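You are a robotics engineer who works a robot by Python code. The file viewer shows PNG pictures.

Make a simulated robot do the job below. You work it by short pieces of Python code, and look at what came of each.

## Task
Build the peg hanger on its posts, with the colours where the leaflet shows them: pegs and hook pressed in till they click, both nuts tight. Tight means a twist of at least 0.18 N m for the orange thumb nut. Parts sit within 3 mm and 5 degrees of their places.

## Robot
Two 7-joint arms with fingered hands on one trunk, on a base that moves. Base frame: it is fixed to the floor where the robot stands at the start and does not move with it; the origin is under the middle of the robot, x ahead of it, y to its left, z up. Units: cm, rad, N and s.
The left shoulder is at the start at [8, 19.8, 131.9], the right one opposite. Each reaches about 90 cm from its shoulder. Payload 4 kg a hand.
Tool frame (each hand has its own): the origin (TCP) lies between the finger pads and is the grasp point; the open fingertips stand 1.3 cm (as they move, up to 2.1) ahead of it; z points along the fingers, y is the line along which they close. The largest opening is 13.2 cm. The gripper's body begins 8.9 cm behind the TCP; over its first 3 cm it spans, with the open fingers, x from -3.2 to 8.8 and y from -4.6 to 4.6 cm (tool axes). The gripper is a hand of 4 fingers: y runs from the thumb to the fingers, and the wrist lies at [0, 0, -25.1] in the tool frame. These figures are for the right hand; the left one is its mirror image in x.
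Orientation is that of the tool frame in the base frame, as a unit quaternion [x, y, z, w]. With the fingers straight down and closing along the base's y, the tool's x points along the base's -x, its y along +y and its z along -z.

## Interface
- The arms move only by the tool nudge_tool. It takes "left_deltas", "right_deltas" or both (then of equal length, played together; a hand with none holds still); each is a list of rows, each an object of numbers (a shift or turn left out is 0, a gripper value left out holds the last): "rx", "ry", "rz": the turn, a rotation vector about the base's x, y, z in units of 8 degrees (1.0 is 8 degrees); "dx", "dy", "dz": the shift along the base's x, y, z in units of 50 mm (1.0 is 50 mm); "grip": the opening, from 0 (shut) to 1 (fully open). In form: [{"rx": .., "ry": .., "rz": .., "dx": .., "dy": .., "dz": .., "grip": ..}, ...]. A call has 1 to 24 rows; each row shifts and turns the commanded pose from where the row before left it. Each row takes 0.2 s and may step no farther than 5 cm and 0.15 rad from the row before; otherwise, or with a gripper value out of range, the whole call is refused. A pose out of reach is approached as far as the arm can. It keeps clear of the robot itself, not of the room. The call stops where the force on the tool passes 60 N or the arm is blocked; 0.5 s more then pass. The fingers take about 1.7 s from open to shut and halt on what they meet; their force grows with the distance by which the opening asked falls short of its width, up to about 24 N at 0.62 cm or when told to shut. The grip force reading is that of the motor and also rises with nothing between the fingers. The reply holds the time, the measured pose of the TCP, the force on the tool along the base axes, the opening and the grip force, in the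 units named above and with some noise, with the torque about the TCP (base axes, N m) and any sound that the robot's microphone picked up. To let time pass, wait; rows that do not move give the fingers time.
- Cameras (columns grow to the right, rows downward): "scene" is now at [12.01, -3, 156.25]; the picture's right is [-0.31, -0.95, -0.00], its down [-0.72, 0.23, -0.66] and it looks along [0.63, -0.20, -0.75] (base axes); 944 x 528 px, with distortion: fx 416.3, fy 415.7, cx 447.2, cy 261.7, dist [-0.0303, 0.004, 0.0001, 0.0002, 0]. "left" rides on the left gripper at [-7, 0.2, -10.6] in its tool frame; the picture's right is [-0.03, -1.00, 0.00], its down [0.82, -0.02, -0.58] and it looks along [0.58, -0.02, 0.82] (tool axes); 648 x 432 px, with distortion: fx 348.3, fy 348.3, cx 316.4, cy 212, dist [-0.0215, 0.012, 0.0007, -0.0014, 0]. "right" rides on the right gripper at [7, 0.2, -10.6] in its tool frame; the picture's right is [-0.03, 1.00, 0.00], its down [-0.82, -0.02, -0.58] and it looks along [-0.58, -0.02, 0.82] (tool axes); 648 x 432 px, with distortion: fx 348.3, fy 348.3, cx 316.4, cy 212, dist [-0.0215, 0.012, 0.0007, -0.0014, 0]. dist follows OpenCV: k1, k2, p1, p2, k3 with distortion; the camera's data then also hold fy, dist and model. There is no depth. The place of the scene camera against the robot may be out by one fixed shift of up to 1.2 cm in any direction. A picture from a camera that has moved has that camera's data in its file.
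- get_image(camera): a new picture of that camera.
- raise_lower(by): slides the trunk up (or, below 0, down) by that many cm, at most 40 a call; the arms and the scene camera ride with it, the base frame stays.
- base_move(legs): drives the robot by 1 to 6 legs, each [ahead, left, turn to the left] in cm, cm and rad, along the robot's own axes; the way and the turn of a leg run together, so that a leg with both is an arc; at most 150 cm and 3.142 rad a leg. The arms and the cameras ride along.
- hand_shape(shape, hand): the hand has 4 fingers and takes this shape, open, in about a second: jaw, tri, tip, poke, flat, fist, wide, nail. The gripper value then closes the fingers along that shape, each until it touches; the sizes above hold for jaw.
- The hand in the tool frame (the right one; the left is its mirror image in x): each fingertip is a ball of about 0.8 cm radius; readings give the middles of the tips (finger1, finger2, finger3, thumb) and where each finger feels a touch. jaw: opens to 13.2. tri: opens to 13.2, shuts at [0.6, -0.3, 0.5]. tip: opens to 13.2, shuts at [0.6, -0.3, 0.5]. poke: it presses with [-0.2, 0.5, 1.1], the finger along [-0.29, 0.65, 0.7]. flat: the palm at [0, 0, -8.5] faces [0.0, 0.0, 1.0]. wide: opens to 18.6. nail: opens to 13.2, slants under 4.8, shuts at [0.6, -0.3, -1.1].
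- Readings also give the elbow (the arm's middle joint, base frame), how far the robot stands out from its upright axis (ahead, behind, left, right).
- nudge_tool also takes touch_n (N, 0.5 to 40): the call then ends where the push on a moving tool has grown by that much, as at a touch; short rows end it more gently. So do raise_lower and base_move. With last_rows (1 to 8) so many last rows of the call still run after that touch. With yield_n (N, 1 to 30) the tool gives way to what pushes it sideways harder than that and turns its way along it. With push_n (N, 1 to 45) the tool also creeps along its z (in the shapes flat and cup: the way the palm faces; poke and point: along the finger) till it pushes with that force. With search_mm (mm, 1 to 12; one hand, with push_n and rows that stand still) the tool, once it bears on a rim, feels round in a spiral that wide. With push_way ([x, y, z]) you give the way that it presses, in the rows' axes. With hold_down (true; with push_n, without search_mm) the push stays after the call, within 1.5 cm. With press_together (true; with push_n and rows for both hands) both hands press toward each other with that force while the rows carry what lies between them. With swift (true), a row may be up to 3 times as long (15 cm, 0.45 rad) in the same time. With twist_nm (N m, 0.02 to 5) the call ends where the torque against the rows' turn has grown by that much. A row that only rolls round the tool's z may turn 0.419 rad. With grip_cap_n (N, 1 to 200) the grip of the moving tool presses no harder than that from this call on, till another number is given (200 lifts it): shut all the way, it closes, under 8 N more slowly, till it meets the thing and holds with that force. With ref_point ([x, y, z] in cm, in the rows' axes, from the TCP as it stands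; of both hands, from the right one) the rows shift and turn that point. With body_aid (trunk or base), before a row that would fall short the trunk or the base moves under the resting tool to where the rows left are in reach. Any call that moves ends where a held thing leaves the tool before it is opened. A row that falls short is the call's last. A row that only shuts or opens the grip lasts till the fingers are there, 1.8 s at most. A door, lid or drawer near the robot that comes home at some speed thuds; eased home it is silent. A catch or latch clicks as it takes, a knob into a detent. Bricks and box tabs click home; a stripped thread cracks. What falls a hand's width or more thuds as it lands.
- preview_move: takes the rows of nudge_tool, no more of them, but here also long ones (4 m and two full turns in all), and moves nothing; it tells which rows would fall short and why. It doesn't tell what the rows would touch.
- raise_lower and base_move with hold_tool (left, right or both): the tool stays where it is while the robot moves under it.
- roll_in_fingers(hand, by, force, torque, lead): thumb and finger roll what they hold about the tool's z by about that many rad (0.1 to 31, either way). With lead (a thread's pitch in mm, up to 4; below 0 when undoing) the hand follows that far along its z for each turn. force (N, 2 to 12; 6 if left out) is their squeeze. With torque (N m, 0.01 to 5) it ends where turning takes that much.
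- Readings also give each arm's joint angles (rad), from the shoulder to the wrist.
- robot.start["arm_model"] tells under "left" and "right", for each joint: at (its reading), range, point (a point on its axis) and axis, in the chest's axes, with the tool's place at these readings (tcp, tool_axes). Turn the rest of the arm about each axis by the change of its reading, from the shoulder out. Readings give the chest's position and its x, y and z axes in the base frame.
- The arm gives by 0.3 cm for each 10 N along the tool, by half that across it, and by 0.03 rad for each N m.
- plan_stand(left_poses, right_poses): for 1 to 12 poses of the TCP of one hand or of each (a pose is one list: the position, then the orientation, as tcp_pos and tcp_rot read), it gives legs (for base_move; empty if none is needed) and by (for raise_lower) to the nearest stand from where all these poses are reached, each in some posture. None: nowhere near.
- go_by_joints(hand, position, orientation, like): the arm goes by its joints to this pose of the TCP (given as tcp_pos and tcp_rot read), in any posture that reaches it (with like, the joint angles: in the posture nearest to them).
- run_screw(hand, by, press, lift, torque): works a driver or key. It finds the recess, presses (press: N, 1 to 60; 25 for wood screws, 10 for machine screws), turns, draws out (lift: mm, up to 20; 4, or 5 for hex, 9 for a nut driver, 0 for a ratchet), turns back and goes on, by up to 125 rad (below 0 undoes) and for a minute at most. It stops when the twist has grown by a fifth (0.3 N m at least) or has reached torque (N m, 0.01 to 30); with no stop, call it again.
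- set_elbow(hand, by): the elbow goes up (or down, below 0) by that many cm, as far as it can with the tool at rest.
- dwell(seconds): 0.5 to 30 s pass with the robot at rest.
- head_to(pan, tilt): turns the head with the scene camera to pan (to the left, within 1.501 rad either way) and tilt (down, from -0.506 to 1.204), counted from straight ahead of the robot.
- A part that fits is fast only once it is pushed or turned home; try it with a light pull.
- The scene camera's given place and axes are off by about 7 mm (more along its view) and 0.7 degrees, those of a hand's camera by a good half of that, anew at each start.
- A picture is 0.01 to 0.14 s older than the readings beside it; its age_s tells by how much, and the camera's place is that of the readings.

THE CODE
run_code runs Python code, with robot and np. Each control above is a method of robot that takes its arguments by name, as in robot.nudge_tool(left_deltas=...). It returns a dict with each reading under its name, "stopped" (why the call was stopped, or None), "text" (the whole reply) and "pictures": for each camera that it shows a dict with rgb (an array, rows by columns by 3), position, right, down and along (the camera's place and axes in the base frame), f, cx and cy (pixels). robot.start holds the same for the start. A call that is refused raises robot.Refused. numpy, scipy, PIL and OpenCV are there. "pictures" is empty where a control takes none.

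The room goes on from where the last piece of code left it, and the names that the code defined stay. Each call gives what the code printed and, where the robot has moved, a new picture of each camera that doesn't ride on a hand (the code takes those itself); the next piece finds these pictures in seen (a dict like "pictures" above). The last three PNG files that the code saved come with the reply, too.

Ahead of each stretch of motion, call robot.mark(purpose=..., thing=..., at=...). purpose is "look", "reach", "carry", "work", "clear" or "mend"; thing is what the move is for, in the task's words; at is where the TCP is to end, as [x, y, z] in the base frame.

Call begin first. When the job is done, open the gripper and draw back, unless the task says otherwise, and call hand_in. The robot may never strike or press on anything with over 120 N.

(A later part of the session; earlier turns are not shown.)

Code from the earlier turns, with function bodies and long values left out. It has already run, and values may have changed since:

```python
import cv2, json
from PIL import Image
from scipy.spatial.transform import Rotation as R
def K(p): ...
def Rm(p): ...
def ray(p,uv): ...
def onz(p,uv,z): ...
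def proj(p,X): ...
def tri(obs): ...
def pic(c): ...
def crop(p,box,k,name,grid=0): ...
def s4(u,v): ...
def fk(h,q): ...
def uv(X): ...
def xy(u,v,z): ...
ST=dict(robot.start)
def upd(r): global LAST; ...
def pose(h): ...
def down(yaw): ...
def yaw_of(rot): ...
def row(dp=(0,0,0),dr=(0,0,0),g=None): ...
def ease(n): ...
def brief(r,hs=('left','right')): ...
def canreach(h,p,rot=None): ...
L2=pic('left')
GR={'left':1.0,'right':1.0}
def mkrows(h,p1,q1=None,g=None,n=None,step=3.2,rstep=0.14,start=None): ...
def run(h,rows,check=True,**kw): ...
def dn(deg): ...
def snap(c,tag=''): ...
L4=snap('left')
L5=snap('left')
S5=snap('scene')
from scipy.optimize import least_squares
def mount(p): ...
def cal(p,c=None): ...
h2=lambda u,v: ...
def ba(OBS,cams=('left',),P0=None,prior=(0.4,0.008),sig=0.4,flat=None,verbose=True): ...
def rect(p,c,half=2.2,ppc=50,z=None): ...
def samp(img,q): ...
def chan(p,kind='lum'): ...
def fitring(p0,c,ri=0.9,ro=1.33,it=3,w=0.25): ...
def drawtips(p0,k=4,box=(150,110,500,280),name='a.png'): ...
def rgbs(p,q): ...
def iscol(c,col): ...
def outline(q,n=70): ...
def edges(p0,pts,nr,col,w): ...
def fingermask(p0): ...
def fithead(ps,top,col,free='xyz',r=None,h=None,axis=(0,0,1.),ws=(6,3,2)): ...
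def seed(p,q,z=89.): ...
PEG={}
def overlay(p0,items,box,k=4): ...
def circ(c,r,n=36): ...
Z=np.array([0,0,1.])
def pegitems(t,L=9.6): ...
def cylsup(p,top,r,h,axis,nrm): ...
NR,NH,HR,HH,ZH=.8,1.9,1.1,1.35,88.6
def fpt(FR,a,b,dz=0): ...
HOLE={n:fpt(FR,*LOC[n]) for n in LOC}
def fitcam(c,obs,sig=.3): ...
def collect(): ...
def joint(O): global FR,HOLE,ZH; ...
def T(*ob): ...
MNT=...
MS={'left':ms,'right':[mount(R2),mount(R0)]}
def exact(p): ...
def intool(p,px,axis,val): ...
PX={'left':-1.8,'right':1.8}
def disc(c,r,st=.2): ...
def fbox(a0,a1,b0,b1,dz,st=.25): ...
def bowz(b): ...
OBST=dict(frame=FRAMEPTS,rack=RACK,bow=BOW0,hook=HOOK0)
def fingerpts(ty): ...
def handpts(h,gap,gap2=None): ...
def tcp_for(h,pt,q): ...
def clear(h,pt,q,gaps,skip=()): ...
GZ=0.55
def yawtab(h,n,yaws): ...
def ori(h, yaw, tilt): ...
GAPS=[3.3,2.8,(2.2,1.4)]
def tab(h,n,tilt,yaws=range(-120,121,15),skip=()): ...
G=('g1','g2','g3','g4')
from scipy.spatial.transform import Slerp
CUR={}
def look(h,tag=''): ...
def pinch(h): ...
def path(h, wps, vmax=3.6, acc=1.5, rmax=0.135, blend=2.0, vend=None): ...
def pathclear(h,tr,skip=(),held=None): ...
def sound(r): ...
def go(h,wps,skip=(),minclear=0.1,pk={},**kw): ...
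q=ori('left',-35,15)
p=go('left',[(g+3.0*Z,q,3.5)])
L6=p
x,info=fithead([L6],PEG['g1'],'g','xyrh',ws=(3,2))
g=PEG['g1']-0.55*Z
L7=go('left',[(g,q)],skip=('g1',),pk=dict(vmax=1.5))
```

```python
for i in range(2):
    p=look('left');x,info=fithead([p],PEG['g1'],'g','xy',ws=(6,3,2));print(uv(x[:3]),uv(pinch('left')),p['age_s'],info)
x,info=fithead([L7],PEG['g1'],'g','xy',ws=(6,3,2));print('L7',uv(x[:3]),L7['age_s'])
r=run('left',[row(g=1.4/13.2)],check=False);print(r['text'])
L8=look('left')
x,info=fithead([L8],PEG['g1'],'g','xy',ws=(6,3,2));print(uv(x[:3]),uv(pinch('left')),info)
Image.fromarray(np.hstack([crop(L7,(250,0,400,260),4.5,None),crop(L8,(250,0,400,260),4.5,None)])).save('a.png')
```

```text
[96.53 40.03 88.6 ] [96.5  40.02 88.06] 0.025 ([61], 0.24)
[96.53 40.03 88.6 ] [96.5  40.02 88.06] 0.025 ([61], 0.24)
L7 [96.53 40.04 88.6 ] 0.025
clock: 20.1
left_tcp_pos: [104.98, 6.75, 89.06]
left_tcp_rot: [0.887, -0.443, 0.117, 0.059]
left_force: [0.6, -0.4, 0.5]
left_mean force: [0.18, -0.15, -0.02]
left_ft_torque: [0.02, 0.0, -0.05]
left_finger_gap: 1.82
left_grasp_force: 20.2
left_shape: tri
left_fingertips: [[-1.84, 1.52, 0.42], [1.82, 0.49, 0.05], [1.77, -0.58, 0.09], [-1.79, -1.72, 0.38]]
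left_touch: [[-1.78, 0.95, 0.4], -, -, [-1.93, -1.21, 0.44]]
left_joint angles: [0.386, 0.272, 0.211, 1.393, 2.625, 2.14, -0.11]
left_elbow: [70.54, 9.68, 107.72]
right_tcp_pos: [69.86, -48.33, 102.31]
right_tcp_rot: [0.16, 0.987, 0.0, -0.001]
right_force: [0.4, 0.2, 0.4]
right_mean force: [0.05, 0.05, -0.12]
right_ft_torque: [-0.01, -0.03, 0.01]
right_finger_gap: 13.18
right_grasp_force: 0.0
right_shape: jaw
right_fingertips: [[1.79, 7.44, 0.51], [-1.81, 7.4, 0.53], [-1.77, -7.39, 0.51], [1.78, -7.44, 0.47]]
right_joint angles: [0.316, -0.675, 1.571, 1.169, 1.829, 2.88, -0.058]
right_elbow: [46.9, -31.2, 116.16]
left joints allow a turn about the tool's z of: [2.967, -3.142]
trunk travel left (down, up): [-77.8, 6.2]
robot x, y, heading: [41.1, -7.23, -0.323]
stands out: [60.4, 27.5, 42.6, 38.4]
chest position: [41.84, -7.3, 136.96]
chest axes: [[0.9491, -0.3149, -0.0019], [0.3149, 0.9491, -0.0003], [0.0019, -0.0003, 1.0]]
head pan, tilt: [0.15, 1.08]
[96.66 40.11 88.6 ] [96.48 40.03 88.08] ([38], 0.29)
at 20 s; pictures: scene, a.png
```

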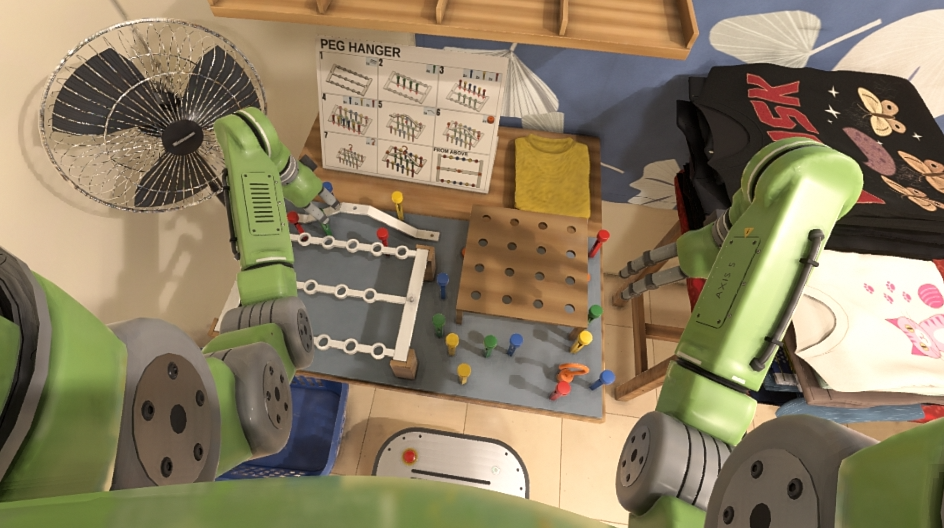

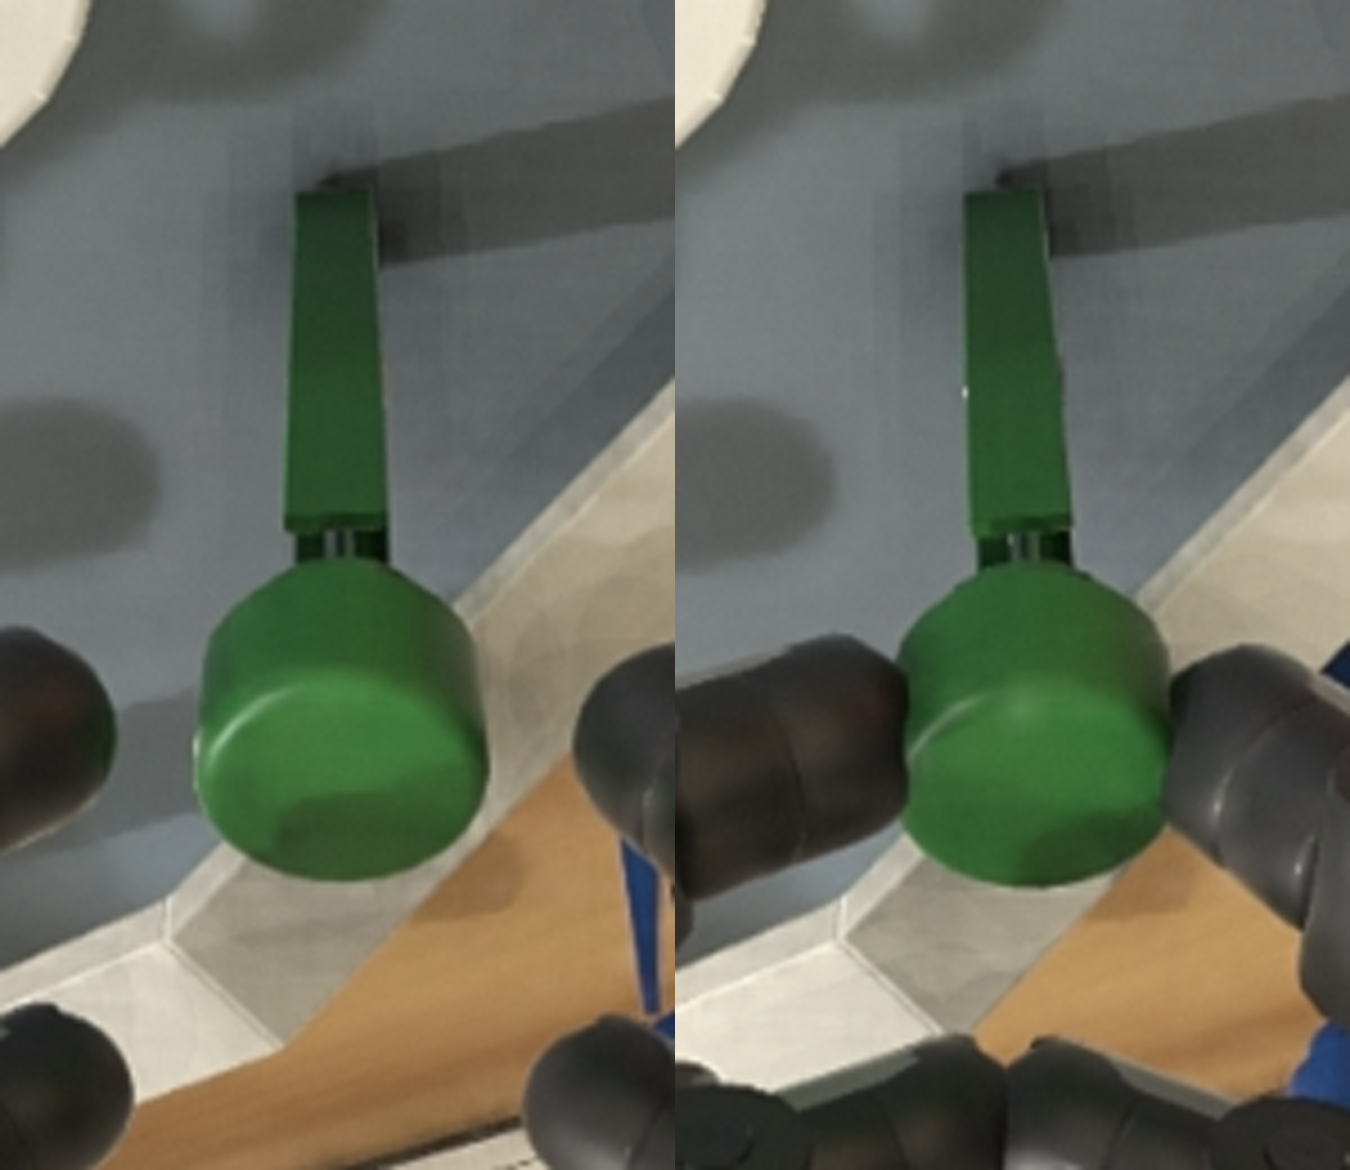

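```python
PL=9.2
def footend(p0,top,col,show=False,depth=PL):
    p=cal(p0);f=np.array(top)-depth*Z;e1=f-p['position'];e1[2]=0;e1/=np.linalg.norm(e1);e2=np.cross(Z,e1)
    a=np.arange(-2.2,2.5,.02);b=np.arange(-1.8,1.8,.02);A,B=np.meshgrid(a,b,indexing='ij')
    q=proj(p,f+A.reshape(-1,1)*e1+B.reshape(-1,1)*e2).reshape(len(a),len(b),2)
    C=rgbs(p0,q);m=(iscol(C,col)&(q[...,1]>0)).astype(np.uint8)
    m=cv2.morphologyEx(m,cv2.MORPH_CLOSE,np.ones((9,9),np.uint8));m=cv2.morphologyEx(m,cv2.MORPH_OPEN,np.ones((7,7),np.uint8))
    n,lab=cv2.connectedComponents(m);w=lab[a>1.0][:,np.abs(b)<.8];w=w[w>0]
    if not len(w): return None
    m=lab==np.bincount(w).argmax();cov=m.sum(1)*.02;i=np.argmax(cov>.3)
    rows=[j for j in range(i+25,min(i+55,len(a))) if m[j].any()];lat=np.median([(b[m[j]].min()+b[m[j]].max())/2 for j in rows]);wid=np.median([np.ptp(b[m[j]]) for j in rows])
    return dict(end=a[i],lat=lat,wid=wid,e1=e1,e2=e2,f=f,cut=bool(q[max(i-3,0),len(b)//2,1]<1))
HELD={}
def hold_ref(h,n,p):
    x,info=fithead([p],PEG[n],n[0],'xy',ws=(6,3,2));fe=footend(p,x[:3],n[0])
    t,q=p['tcp'];HELD[h]=dict(n=n,off=np.array([fe['end'],fe['lat']]),wid=fe['wid'])
    return x[:3],fe
def inhand(h,p):
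    H=HELD[h];t,q=p['tcp'];top=t+q.apply(H['top']);col=H['n'][0]
    x,info=fithead([p],top,col,'xy',ws=(6,3,2))
    if x is not None: top=x[:3]
    fe=footend(p,top,col);foot=fe['f']+(fe['end']-H['off'][0])*fe['e1']+(fe['lat']-H['off'][1])*fe['e2']
    H['topm']=q.inv().apply(top-t);H['foot']=q.inv().apply(foot-t)
    print(' inhand top-pinch',uv(top-pinch(h)),'foot-top',uv(foot-top)[:2],info,'wid',round(fe['wid'],2),round(H['wid'],2),'cut' if fe['cut'] else '')
    return top,foot
for pp in (L6,L7): print(hold_ref('left','g1',pp)[0],HELD['left'])
t,q=L7['tcp'];HELD['left']['top']=q.inv().apply(hold_ref('left','g1',L7)[0]-t)
inhand('left',L8)
del OBST['g1']
q=CUR['left'][1];g=pinch('left');tg=HOLE['M3']+(PL-.55+1.3)*Z
robot.mark(purpose='carry',thing='green peg',at=list(tcp_for('left',HOLE['M3']+.8*Z,q)))
L9=go('left',[(g+11.5*Z,),(tg+1.0*Z,),(tg,)])
top,foot=inhand('left',L9)
c,info=fitring(L9,HOLE['M3']);print('ring',uv(c),uv(HOLE['M3']),info,'foot-ring',uv(foot-c))
Image.fromarray(overlay(L9,[(circ(top,HR),(255,0,255)),(circ(foot,.55),(0,255,255)),(circ(c,.91),(255,0,0))],(200,0,460,260),4.5)).save('a.png')
```

```text
[104.11   7.97  88.6 ] {'n': 'g1', 'off': array([-0.42,  0.  ]), 'wid': np.float64(0.9600000000000009)}
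[104.19   8.05  88.6 ] {'n': 'g1', 'off': array([-0.44, -0.05]), 'wid': np.float64(0.9000000000000008)}
 inhand top-pinch [0.16 0.09 0.54] foot-top [-0.13 -0.11] ([38], 0.23) wid 0.94 0.9 
go left 11 rows; clear (1.3, 'b1') t 22.8 stop None pinch [79.94 42.09 98.53] err [-0.14 -0.08 -0.04] F [0.3, 0.0, -0.6] gap 1.63 ['left_touch: [[-1.82, 0.97, 0.5], -, -, [-1.89, -1.23, 0.6]]']
 inhand top-pinch [0.08 0.15 0.54] foot-top [-0.02 -0.07] ([43], 0.2) wid 0.88 0.9 
ring [79.98 42.16 88.62] [80.08 42.16 88.62] (np.float64(0.9054929122516482), np.float64(1.3335616089444244), 89, np.float64(0.0057241094234374845)) foot-ring [0.02 0.01 1.24]
at 23 s; pictures: scene, a.png
```

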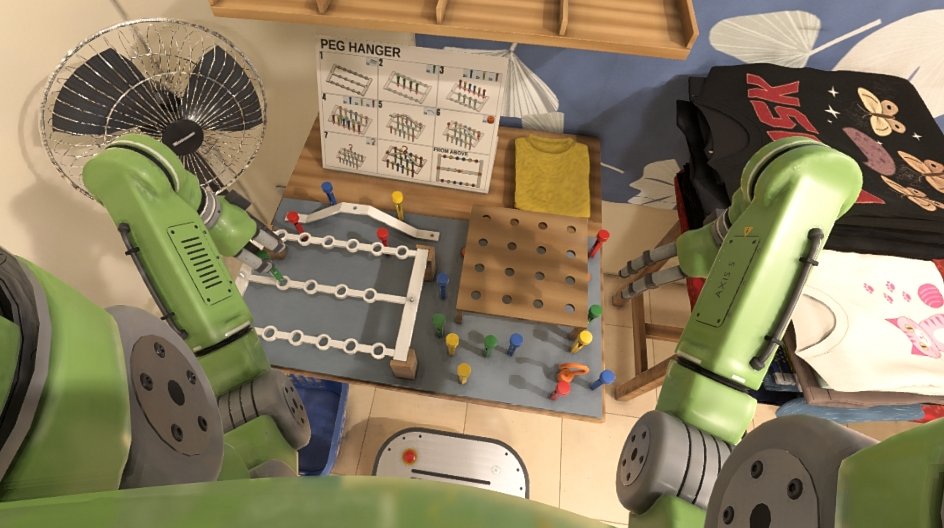

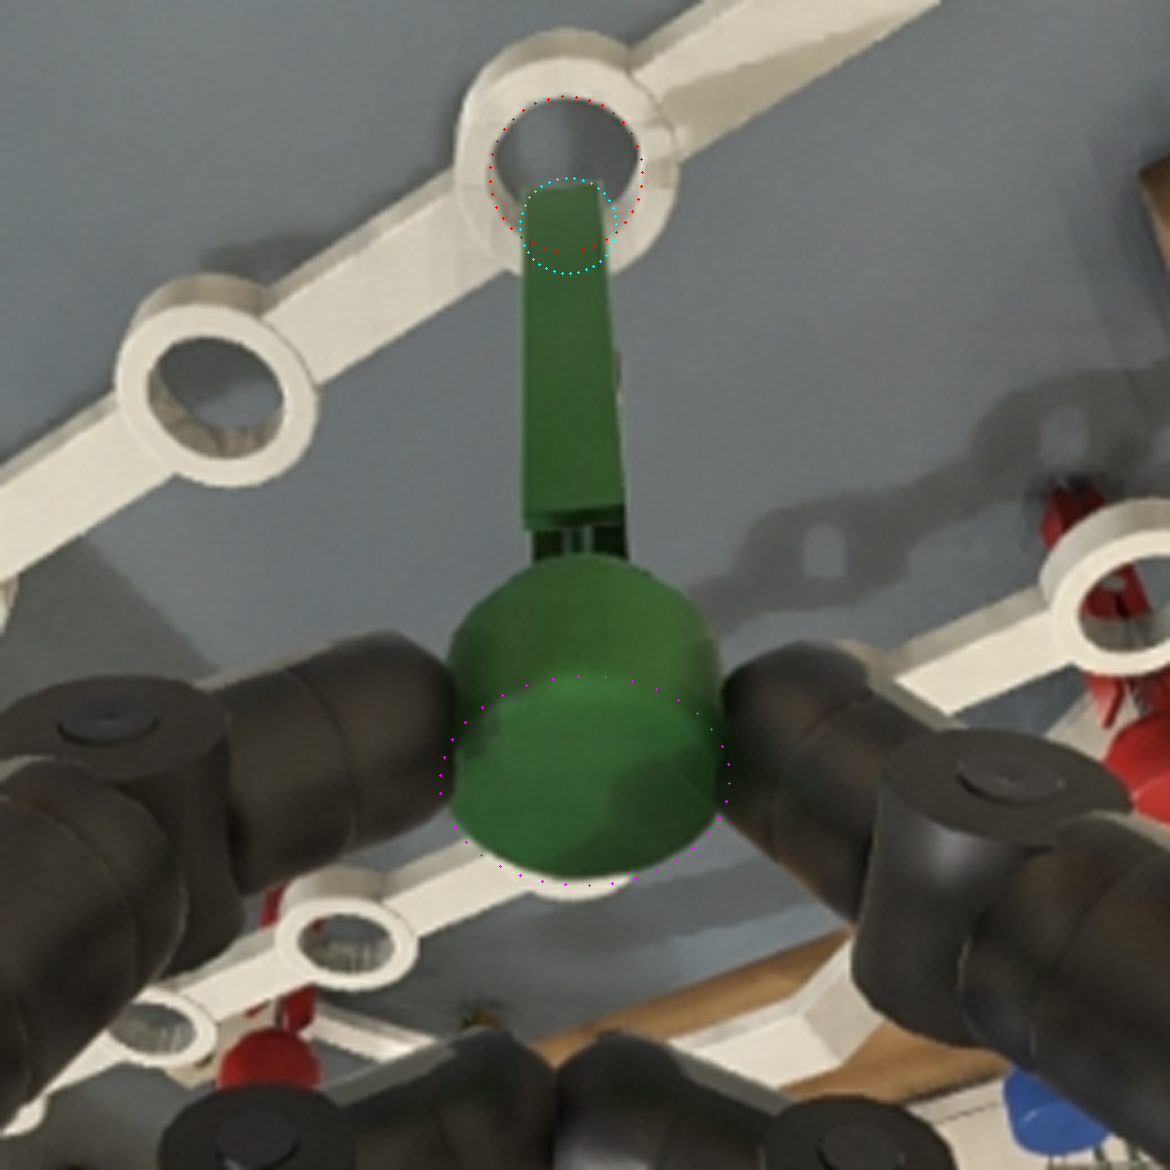

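```python
d1=np.r_[(c-foot)[:2],-1.8];d2=np.r_[(c-top)[:2]-d1[:2],(c[2]+HH+0.9-top[2])+1.8]
rows=[row(d1*.4),row(d1*.6)]+[row(d2/4)]*4
r=run('left',rows,touch_n=4);La=look('left');print(r['stopped'],r['clock'],uv(pinch('left')),ST['left_force'],sound(r))
crop(La,(200,0,460,260),4.5,'a.png')
```

```text
stopped in row 5 (left hand): the force on the tool changed by as much as was asked; the commanded pose now lies on the row's line, as far along as the tool got 25.9 [80.21 42.07 93.22] [-0.2, -0.3, -1.1] ['left_touch: [[-1.79, 0.99, 0.54], -, -, [-1.82, -1.19, 0.54]]', "stopped in row 5 (left hand): the force on the tool changed by as much as was asked; the commanded pose now lies on the row's line, as far along as the tool got"]
at 26 s; pictures: scene, a.png
```

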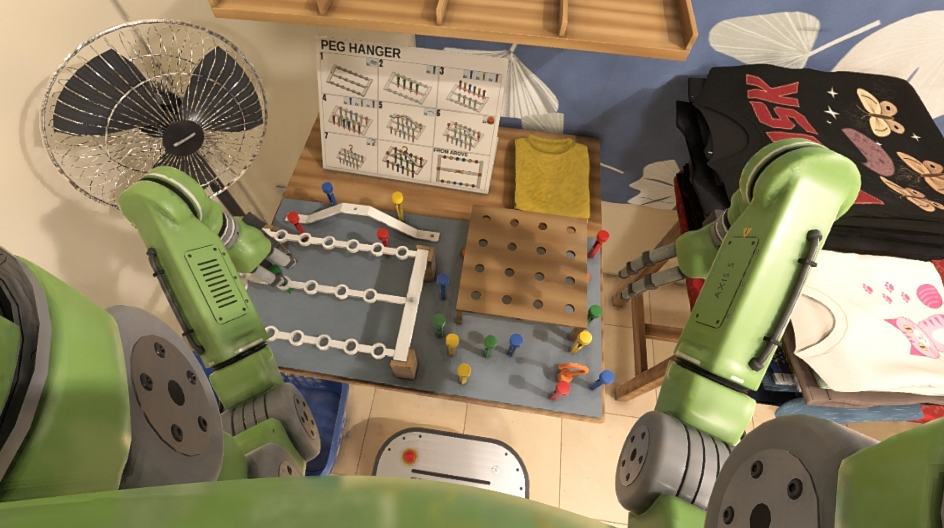

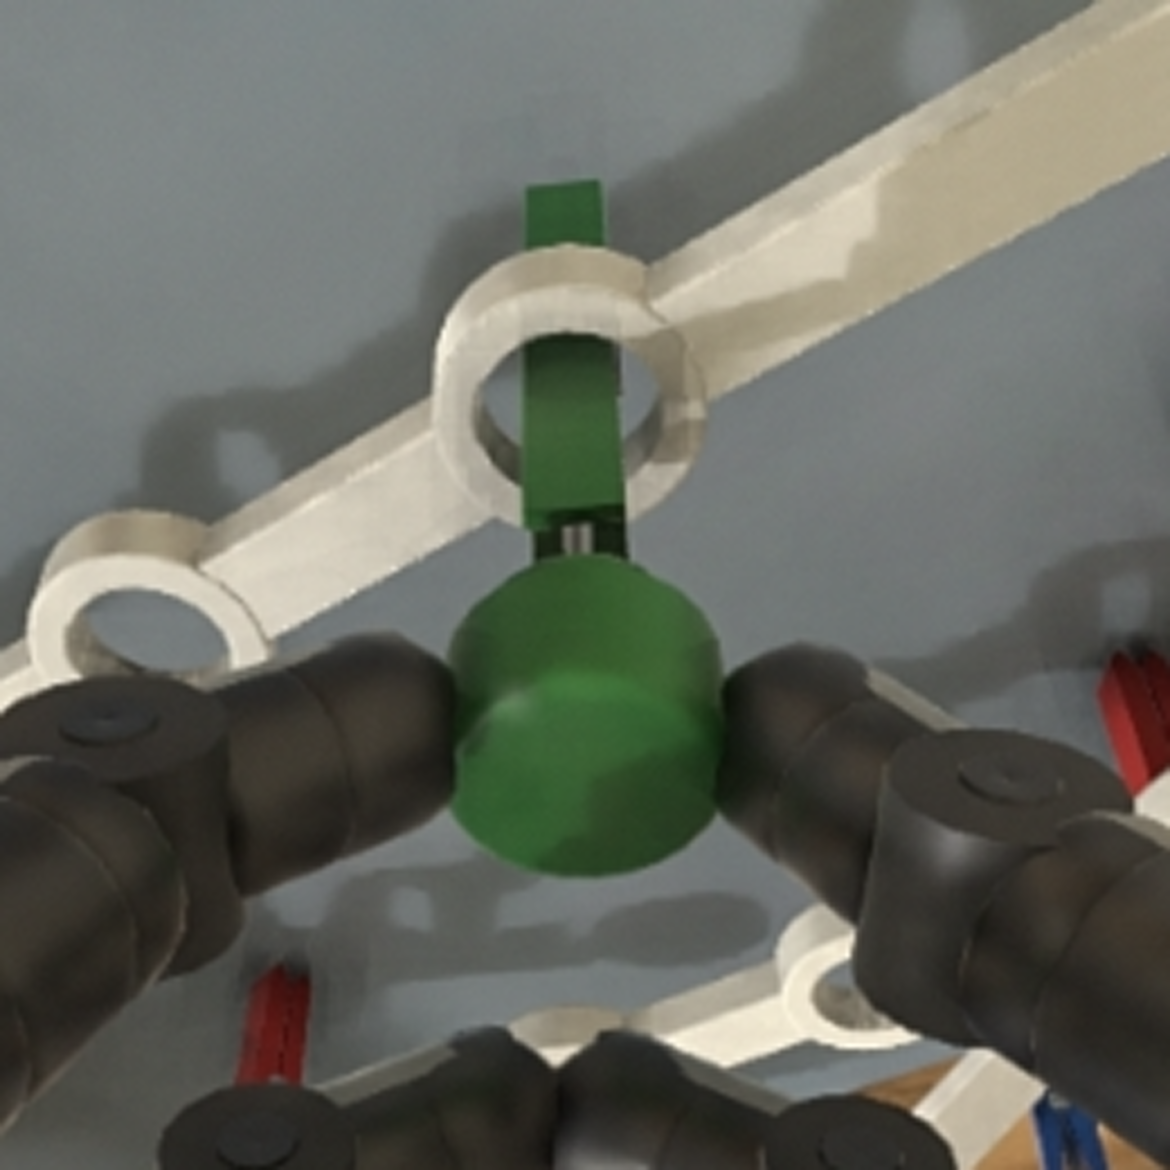

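```python
top,foot=inhand('left',La)
c,info=fitring(La,HOLE['M3']);print('ring',uv(c),info,'top-ring',uv(top-c),'foot-ring',uv(foot-c))
c2,info=fitring(La,HOLE['M2']);print(uv(c2-HOLE['M2']),info)
print(ST['left_joint angles'],ST['chest position'],ST['left_force'],ST['left_ft_torque'])
print(np.degrees((CUR['left'][1]*L9['tcp'][1].inv()).as_rotvec()))
print(LAST['text'])
```

```text
inhand top-pinch [0.07 0.17 0.54] foot-top [ 1.54 -1.01] ([44], 0.24) wid 1.16 0.9 
ring [80.23 42.15 88.62] (np.float64(0.9060069975065521), np.float64(1.3342747696609458), 90, np.float64(0.013216334970446997)) top-ring [0.05 0.1  5.13] foot-ring [ 1.58 -0.92 -4.07]
[ 0.16 -0.02  0.  ] (np.float64(0.9132802874870773), np.float64(1.3473401433416499), 70, np.float64(0.00867036585927633))
[0.639, -0.349, 0.73, 1.686, 2.365, 2.581, -0.606] [41.56, -7.25, 137.19] [-0.2, -0.3, -1.1] [0.0, 0.01, 0.0]
[-0.05 -0.06  0.  ]
clock: 25.9
left_tcp_pos: [90.19, 13.76, 94.17]
left_tcp_rot: [0.887, -0.443, 0.117, 0.059]
left_force: [-0.2, -0.3, -1.1]
left_ft_torque: [0.0, 0.01, 0.0]
left_finger_gap: 1.63
left_grasp_force: 9.8
left_shape: tri
left_fingertips: [[-1.85, 1.47, 0.49], [1.82, 0.59, 0.13], [1.8, -0.67, 0.2], [-1.74, -1.73, 0.52]]
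left_touch: [[-1.79, 0.99, 0.54], -, -, [-1.82, -1.19, 0.54]]
left_joint angles: [0.639, -0.349, 0.73, 1.686, 2.365, 2.581, -0.606]
left_elbow: [58.87, 10.06, 107.26]
right_tcp_pos: [69.93, -48.41, 102.26]
right_tcp_rot: [0.16, 0.987, 0.0, -0.001]
right_force: [0.6, 0.5, 0.1]
right_ft_torque: [0.02, -0.02, -0.02]
right_finger_gap: 13.18
right_grasp_force: 0.1
right_shape: jaw
right_fingertips: [[1.79, 7.44, 0.51], [-1.81, 7.4, 0.53], [-1.77, -7.39, 0.51], [1.78, -7.44, 0.47]]
right_joint angles: [0.314, -0.668, 1.557, 1.173, 1.833, 2.876, -0.054]
right_elbow: [46.72, -31.47, 116.2]
left joints allow a turn about the tool's z of: [2.618, -3.84]
trunk travel left (down, up): [-78.1, 5.9]
robot x, y, heading: [41.1, -7.23, -0.323]
stands out: [44.9, 27.5, 44.6, 38.4]
chest position: [41.56, -7.25, 137.19]
chest axes: [[0.9491, -0.3149, -0.0015], [0.3149, 0.9491, -0.0004], [0.0015, -0.0001, 1.0]]
head pan, tilt: [0.15, 1.08]
stopped in row 5 (left hand): the force on the tool changed by as much as was asked; the commanded pose now lies on the row's line, as far along as the tool got
at 26 s; pictures: none, as the robot has not moved
```

```python
Sa=snap('scene')
for pp in (L9,La):
    o=[]
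    for n in('M2','F4','F5','F3','F2'):
        c_,info=fitring(pp,HOLE[n]);o.append((n,None if c_ is None else np.round(uv(c_-HOLE[n])[:2],2).tolist()))
    print(o)
for pp in (S5,Sa):
    o=[]
    for n in('M0','M1','M2','F0','F2','F4','N0','N2'):
        c_,info=fitring(pp,HOLE[n],w=.4);o.append((n,None if c_ is None else np.round(uv(c_-HOLE[n])[:2],2).tolist()))
    for n in('r2','b2','g2','y1','r1'):
        x,info=fithead([pp],PEG[n],n[0],'xy',ws=(4,3));o.append((n,None if x is None else np.round(uv(x[:3]-PEG[n])[:2],2).tolist()))
    print(o)
it=sum([pegitems(PEG[n],9.2) for n in('r1','r2')],[])+[(circ(h,.91),(255,0,0)) for h in HOLE.values()]
Image.fromarray(np.vstack([overlay(L9,it,(100,0,648,260),2.5),overlay(La,it,(100,0,648,260),2.5)])).save('a.png')
```

```text
[('M2', [-0.11, 0.0]), ('F4', None), ('F5', [-0.17, -0.01]), ('F3', [-0.18, 0.01]), ('F2', [-0.17, 0.03])]
[('M2', [0.16, -0.02]), ('F4', [0.11, -0.01]), ('F5', [0.11, -0.03]), ('F3', None), ('F2', [-0.07, -0.11])]
[('M0', [-0.01, 0.01]), ('M1', [0.01, 0.02]), ('M2', [-0.01, 0.01]), ('F0', [-0.0, 0.01]), ('F2', [-0.02, 0.01]), ('F4', [-0.0, 0.03]), ('N0', [-0.0, 0.01]), ('N2', [0.0, 0.0]), ('r2', [0.01, -0.05]), ('b2', [-0.06, 0.03]), ('g2', [-0.01, -0.01]), ('y1', [-0.13, 0.02]), ('r1', [-0.02, -0.0])]
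[('M0', [-0.02, 0.02]), ('M1', [0.01, 0.02]), ('M2', [0.0, 0.01]), ('F0', [-0.01, 0.0]), ('F2', [-0.01, -0.0]), ('F4', [0.01, 0.01]), ('N0', [0.01, 0.01]), ('N2', [0.02, 0.02]), ('r2', [0.01, -0.04]), ('b2', [-0.04, -0.07]), ('g2', [-0.04, -0.05]), ('y1', [-0.1, 0.04]), ('r1', [0.03, 0.04])]
at 26 s; pictures: a.png
```

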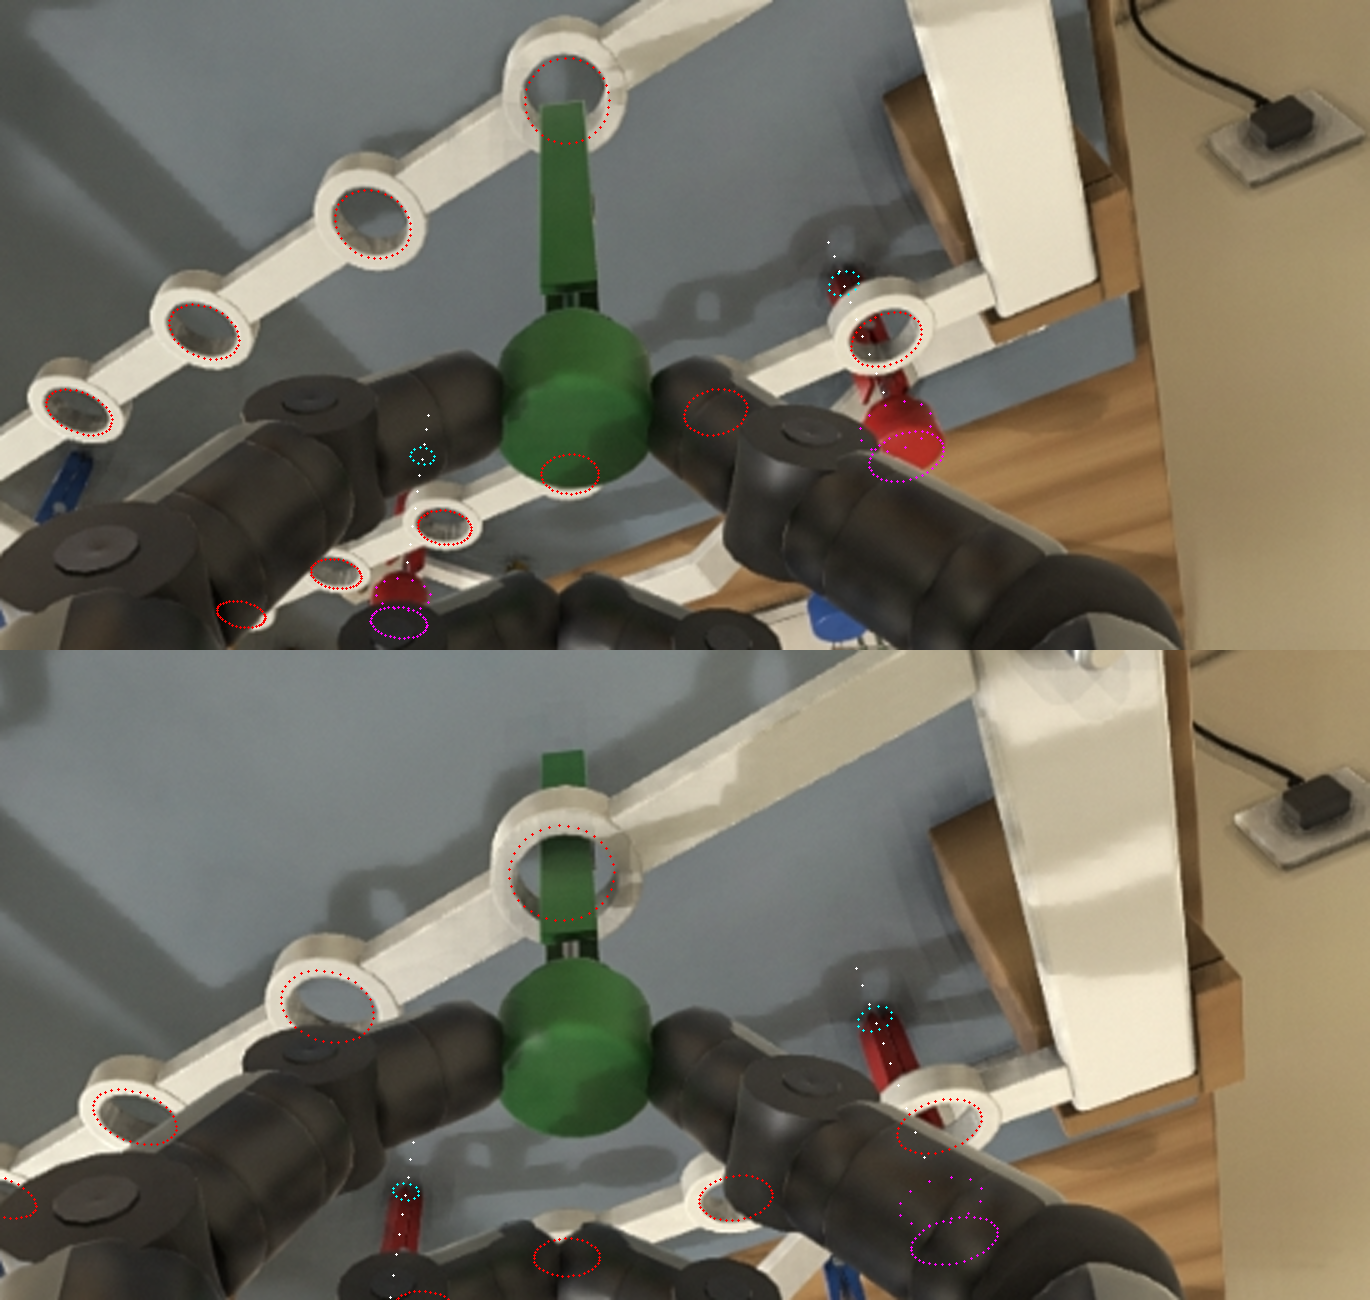

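```python
d=np.r_[(c-top)[:2],-(5.13-HH-0.9)]
r=run('left',[row(d/4)]*4+[row(),row()],touch_n=7);Lb=look('left');print(r['stopped'],r['clock'],uv(pinch('left')),ST['left_force'],ST.get('left_mean force'),sound(r))
crop(Lb,(200,0,460,260),4.5,'a.png')
```

```text
stopped in row 2 (left hand): the force on the tool changed by as much as was asked; the commanded pose now lies on the row's line, as far along as the tool got 27.0 [80.03 42.1  93.04] [0.6, 0.6, -0.2] [0.18, -0.15, -0.02] ['left_touch: [[-1.8, 0.95, 0.56], -, -, [-1.92, -1.21, 0.56]]', "stopped in row 2 (left hand): the force on the tool changed by as much as was asked; the commanded pose now lies on the row's line, as far along as the tool got"]
at 27 s; pictures: scene, a.png
```

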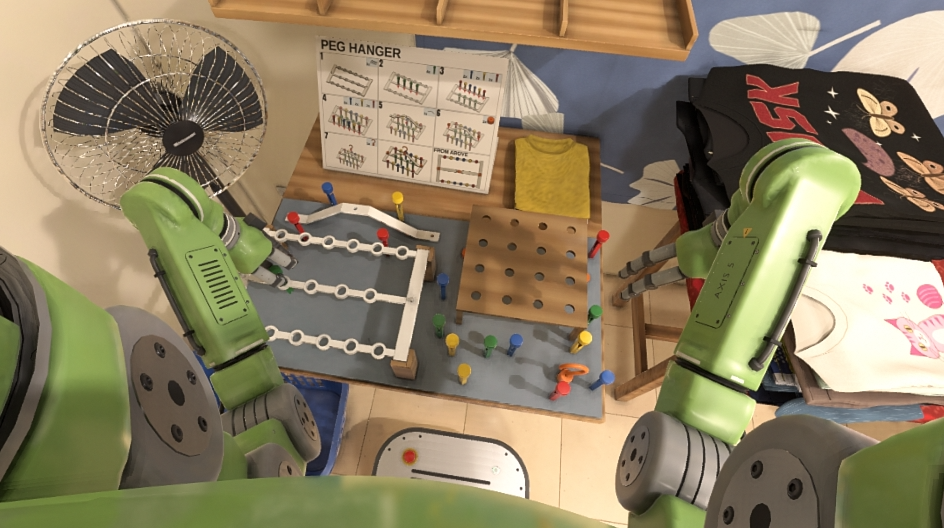

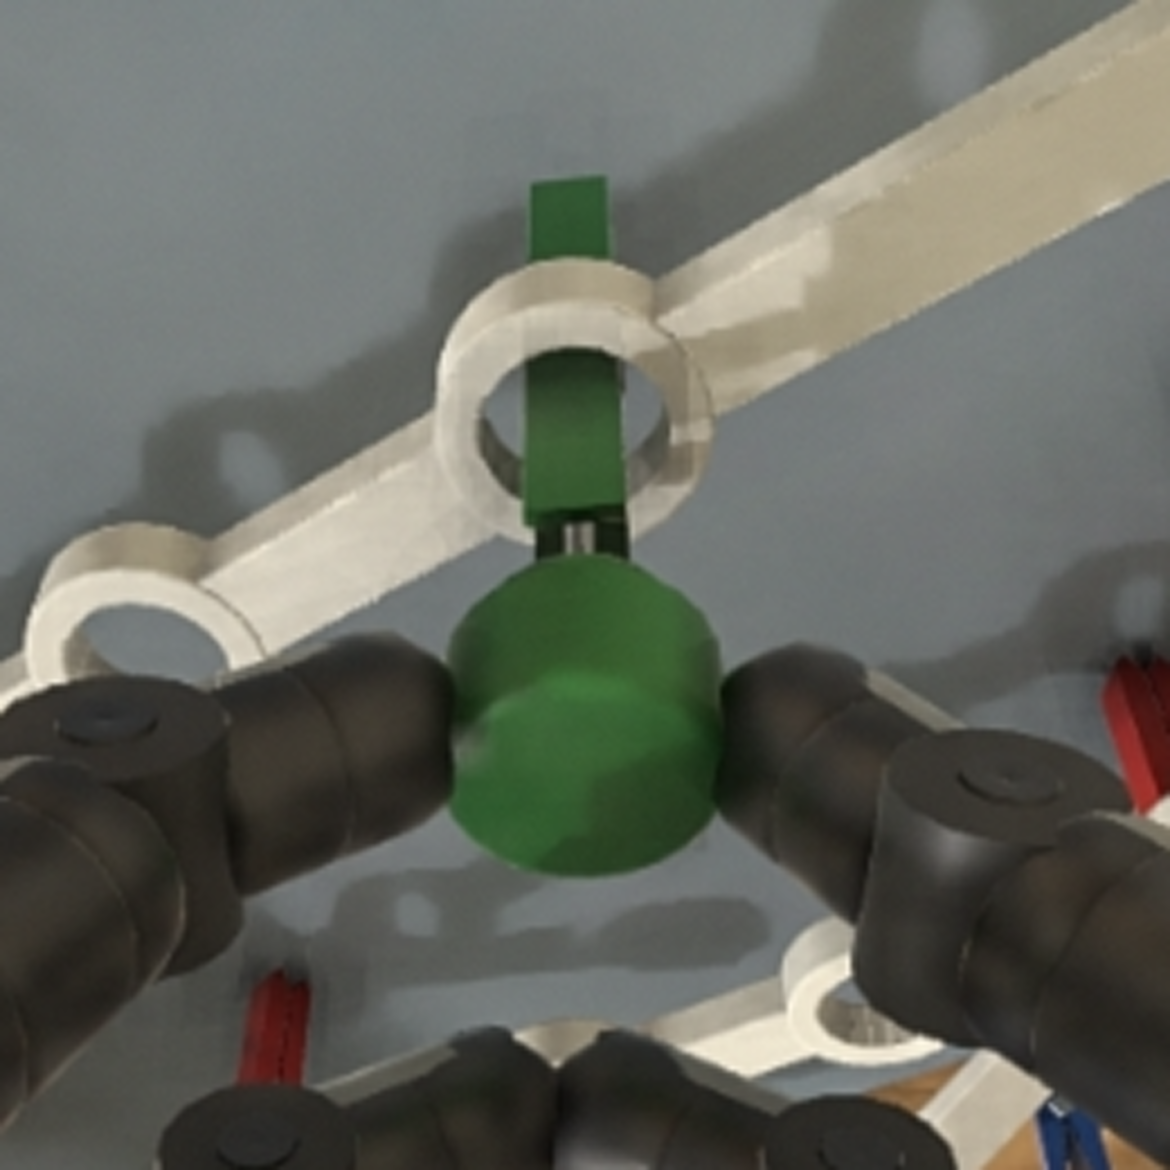

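```python
FILLED={}
def localise(p0,verbose=True,pegs=()):
    # refine the camera's place on the frame's rings (and standing pegs)
    if 'pos0' not in p0: p0['pos0']=np.array(p0['position'],float)
    for it in range(2):
        p=cal(p0);ob=[]
        for n,X in HOLE.items():
            if n in FILLED: continue
            q=proj(p,X)
            if (X-p['position'])@p['along']<3 or not(10<q[0]<638 and 5<q[1]<425) or fingermask(p0)[int(q[1]),int(q[0])]: continue
            c,info=fitring(p0,X,ri=.908,ro=1.345,it=2,w=.28 if it==0 else .15)
            if c is not None and info[2]>55 and info[3]<.012 and abs(info[0]-.908)<.025 and abs(info[1]-1.345)<.03: ob.append((n,X,proj(p,c),.25))
        for n in pegs:
            x,info=fithead([p0],PEG[n],n[0],'xy',ws=(5,3,2))
            if x is not None and info[0][0]>30: ob.append((n,PEG[n],proj(p,x[:3]),.8))
        if not ob: 
            if verbose: print('  no landmarks')
            return None
        def f(d):
            pp=dict(p0);pp['position']=p0['pos0']+d;pp=cal(pp)
            return np.r_[np.concatenate([(proj(pp,X)-q)/s for n,X,q,s in ob]),d/.1]
        s=least_squares(f,np.zeros(3),loss='soft_l1');p0['position']=p0['pos0']+s.x;p0['tcp']=exact(p0)
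    sd=np.sqrt(np.diag(np.linalg.inv(s.jac.T@s.jac)))
    if verbose: print('  loc',[o[0] for o in ob],uv(s.x),'sd',sd,'res',round(float(np.abs(s.fun[:-3]).max()*.25),2))
    return s.x
for pp in (L2,L4,L5,L6,L7,L9,La,Lb): localise(pp)
for pp in (L4,L5,L6,L7):
    x,info=fithead([pp],PEG['g1'],'g','xy',r=1.12,ws=(5,3,2));print(uv(x[:3]),info,'pinch',uv(pp['tcp'][0]+pp['tcp'][1].apply([-1.8,0,.5])))
for pp in (L8,L9,La,Lb):
    t,q=pp['tcp'];top=t+q.apply(HELD['left']['top']);x,info=fithead([pp],top,'g','xyz',r=1.12,ws=(5,3,2));x2,_=fithead([pp],top,'g','xy',r=1.12,ws=(5,3,2));print('xyz',uv(x[:3]-HOLE['M3']),'xy',uv(x2[:3]-HOLE['M3']),info)
```

```text
loc ['F0', 'N0', 'F1', 'N1', 'F2', 'N2', 'F3', 'M0', 'M1', 'M3'] [ 0.02 -0.03  0.06] sd [0.01 0.01 0.02] res 0.41
  loc ['F0', 'F1', 'F2', 'F3', 'N3', 'F4', 'N4', 'M0', 'M1', 'M2'] [-0.01 -0.01 -0.03] sd [0.01 0.01 0.02] res 0.33
  loc ['F2', 'F3', 'F4', 'F5'] [-0.02  0.05  0.11] sd [0.01 0.01 0.03] res 0.13
  loc ['F2', 'F3'] [-0.04 -0.05 -0.01] sd [0.01 0.03 0.04] res 0.03
  loc ['F3'] [-0.09 -0.08  0.07] sd [0.02 0.09 0.09] res 0.02
  loc ['F2', 'F5', 'M0', 'M1', 'M2', 'M3'] [0.09 0.02 0.05] sd [0.01 0.01 0.02] res 0.38
  loc ['F4', 'M2'] [-0.17  0.04  0.04] sd [0.02 0.02 0.03] res 0.19
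  loc ['F4', 'M2'] [-0.01 -0.02 -0.06] sd [0.02 0.02 0.03] res 0.09
[96.47 39.89 88.6 ] ([61], 0.11) pinch [ 83.9   37.97 100.64]
[96.45 39.89 88.6 ] ([25], 0.17) pinch [91.11 44.05 97.49]
[96.44 39.9  88.6 ] ([65], 0.12) pinch [96.36 39.74 91.18]
[96.49 39.92 88.6 ] ([61], 0.24) pinch [96.4  39.93 88.14]
xyz [16.52 -2.01  0.03] xy [16.55 -2.03 -0.  ] ([40], 0.18)
xyz [ 0.09  0.07 10.41] xy [ 0.03  0.11 10.49] ([43], 0.16)
xyz [0.09 0.08 5.08] xy [0.02 0.12 5.17] ([43], 0.17)
xyz [0.08 0.03 4.8 ] xy [0.01 0.08 4.9 ] ([43], 0.2)
at 27 s; pictures: none, as the robot has not moved
```

```python
def e12(h):
    x=CUR[h][1].apply([1 if h=='left' else -1,0,0]);x[2]=0;x/=np.linalg.norm(x);return x,np.cross(Z,x)
e1,e2=e12('left')
robot.mark(purpose='work',thing='green peg',at=list(tcp_for('left',HOLE['M3']+.8*Z,CUR['left'][1])))
r=run('left',[row(.06*e1-.05*e2),row(-.35*Z),row(),row(),row()],check=False);Lc=look('left');localise(Lc)
def heldtop(h,p,hole):
    t,q=p['tcp'];top=t+q.apply(HELD[h]['top']);x,info=fithead([p],top,HELD[h]['n'][0],'xy',r=1.12,ws=(5,3,2));d=x[:3]-HOLE[hole];e1,e2=e12(h)
    print('  top-hole e1,e2,z',np.round([d@e1,d@e2,d[2]],2),info);return x[:3]
heldtop('left',Lc,'M3')
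F=np.array(ST['left_mean force']);print(r['stopped'],'F e1,e2,z',F@e1,F@e2,F[2],ST['left_ft_torque'],sound(r))
Image.fromarray(np.hstack([crop(Lb,(270,20,390,200),6,None),crop(Lc,(270,20,390,200),6,None)])).save('a.png')
```

```text
loc ['F4', 'M2', 'M3'] [0.06 0.06 0.12] sd [0.02 0.02 0.04] res 0.44
  top-hole e1,e2,z [ 0.04 -0.02  4.82] ([43], 0.22)
None F e1,e2,z -0.3901605858170766 0.5798919875932722 1.8 [0.04, 0.03, -0.02] ['left_touch: [[-1.81, 1.04, 0.51], -, -, [-1.86, -1.22, 0.51]]']
at 28 s; pictures: scene, a.png
```

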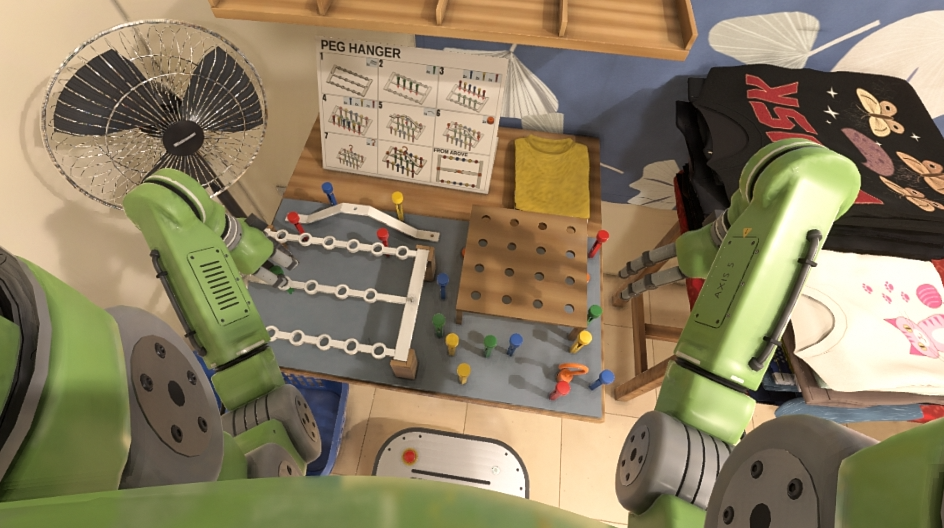

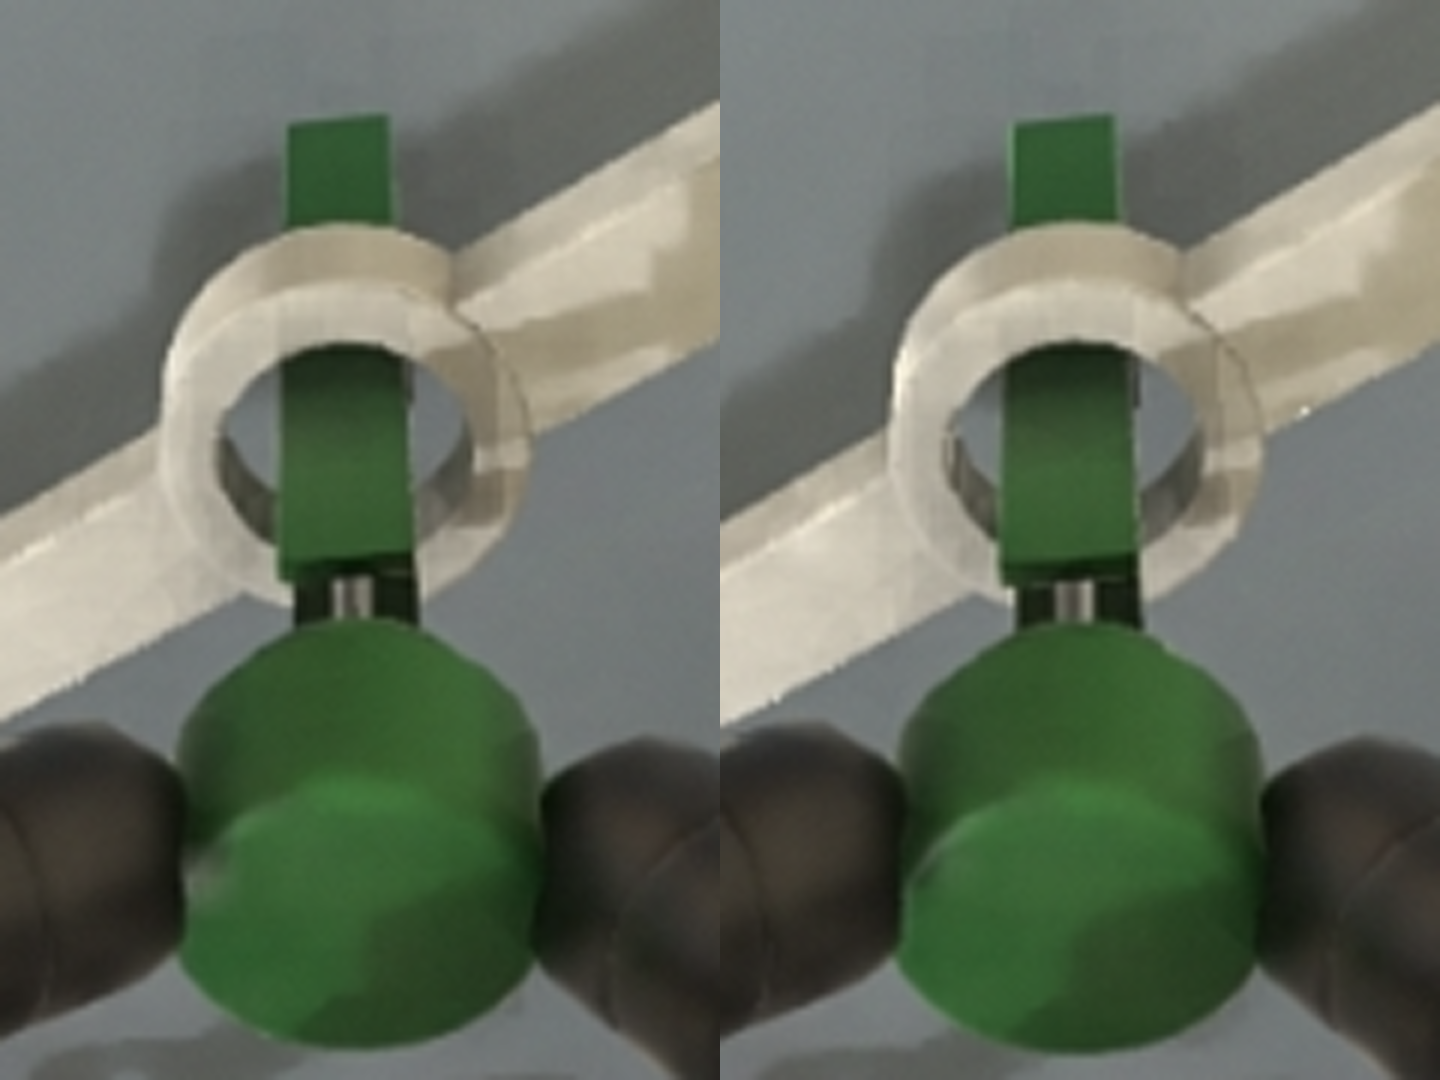

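```python
r=run('left',[row()]*4,check=False,push_n=12,search_mm=2,push_way=[0,0,-1]);print(r['text'])
Ld=look('left');localise(Ld);heldtop('left',Ld,'M3')
crop(Ld,(200,0,460,260),4.5,'a.png')
```

```text
clock: 36.5
left_tcp_pos: [90.1, 13.61, 89.99]
left_tcp_rot: [0.891, -0.451, 0.056, 0.026]
left_force: [0.3, 0.9, 3.8]
left_mean force: [0.11, 0.61, 5.74]
left_ft_torque: [-0.03, 0.07, -0.03]
left_finger_gap: 1.68
left_grasp_force: 11.6
left_shape: tri
left_fingertips: [[-1.8, 1.65, 0.45], [1.82, 0.59, 0.13], [1.8, -0.67, 0.2], [-1.79, -1.7, 0.51]]
left_touch: [[-1.79, 1.12, 0.65], -, -, [-1.71, -1.22, 0.43]]
left_joint angles: [0.531, -0.3, 0.642, 1.63, 2.295, 2.47, -0.496]
left_elbow: [59.23, 9.52, 106.51]
right_tcp_pos: [69.91, -48.42, 102.29]
right_tcp_rot: [0.16, 0.987, 0.0, -0.001]
right_force: [0.2, 0.1, 0.5]
right_mean force: [0.03, -0.03, -0.01]
right_ft_torque: [0.0, 0.0, -0.01]
right_finger_gap: 13.18
right_grasp_force: 0.0
right_shape: jaw
right_fingertips: [[1.79, 7.44, 0.51], [-1.81, 7.4, 0.53], [-1.77, -7.39, 0.51], [1.78, -7.44, 0.47]]
right_joint angles: [0.314, -0.667, 1.557, 1.173, 1.833, 2.876, -0.054]
right_elbow: [46.72, -31.47, 116.2]
left joints allow a turn about the tool's z of: [2.618, -3.665]
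the left tool went since the first touch: [0.04, -0.04, -3.64]
trunk travel left (down, up): [-78.1, 5.9]
robot x, y, heading: [41.1, -7.23, -0.323]
stands out: [44.9, 27.5, 42.3, 38.4]
chest position: [41.75, -7.32, 137.03]
chest axes: [[0.9491, -0.3149, -0.0013], [0.3149, 0.9491, -0.0002], [0.0013, -0.0003, 1.0]]
head pan, tilt: [0.15, 1.08]
heard: snap
stopped in row 4 (left hand): it sank and bears again, or is held from two sides; the commanded pose is now the measured one
  loc ['F2', 'F3'] [-0.04  0.05  0.06] sd [0.05 0.06 0.04] res 0.14
  top-hole e1,e2,z [ 0.13 -0.02  1.32] ([38], 0.18)
at 36 s; pictures: scene, a.png
```

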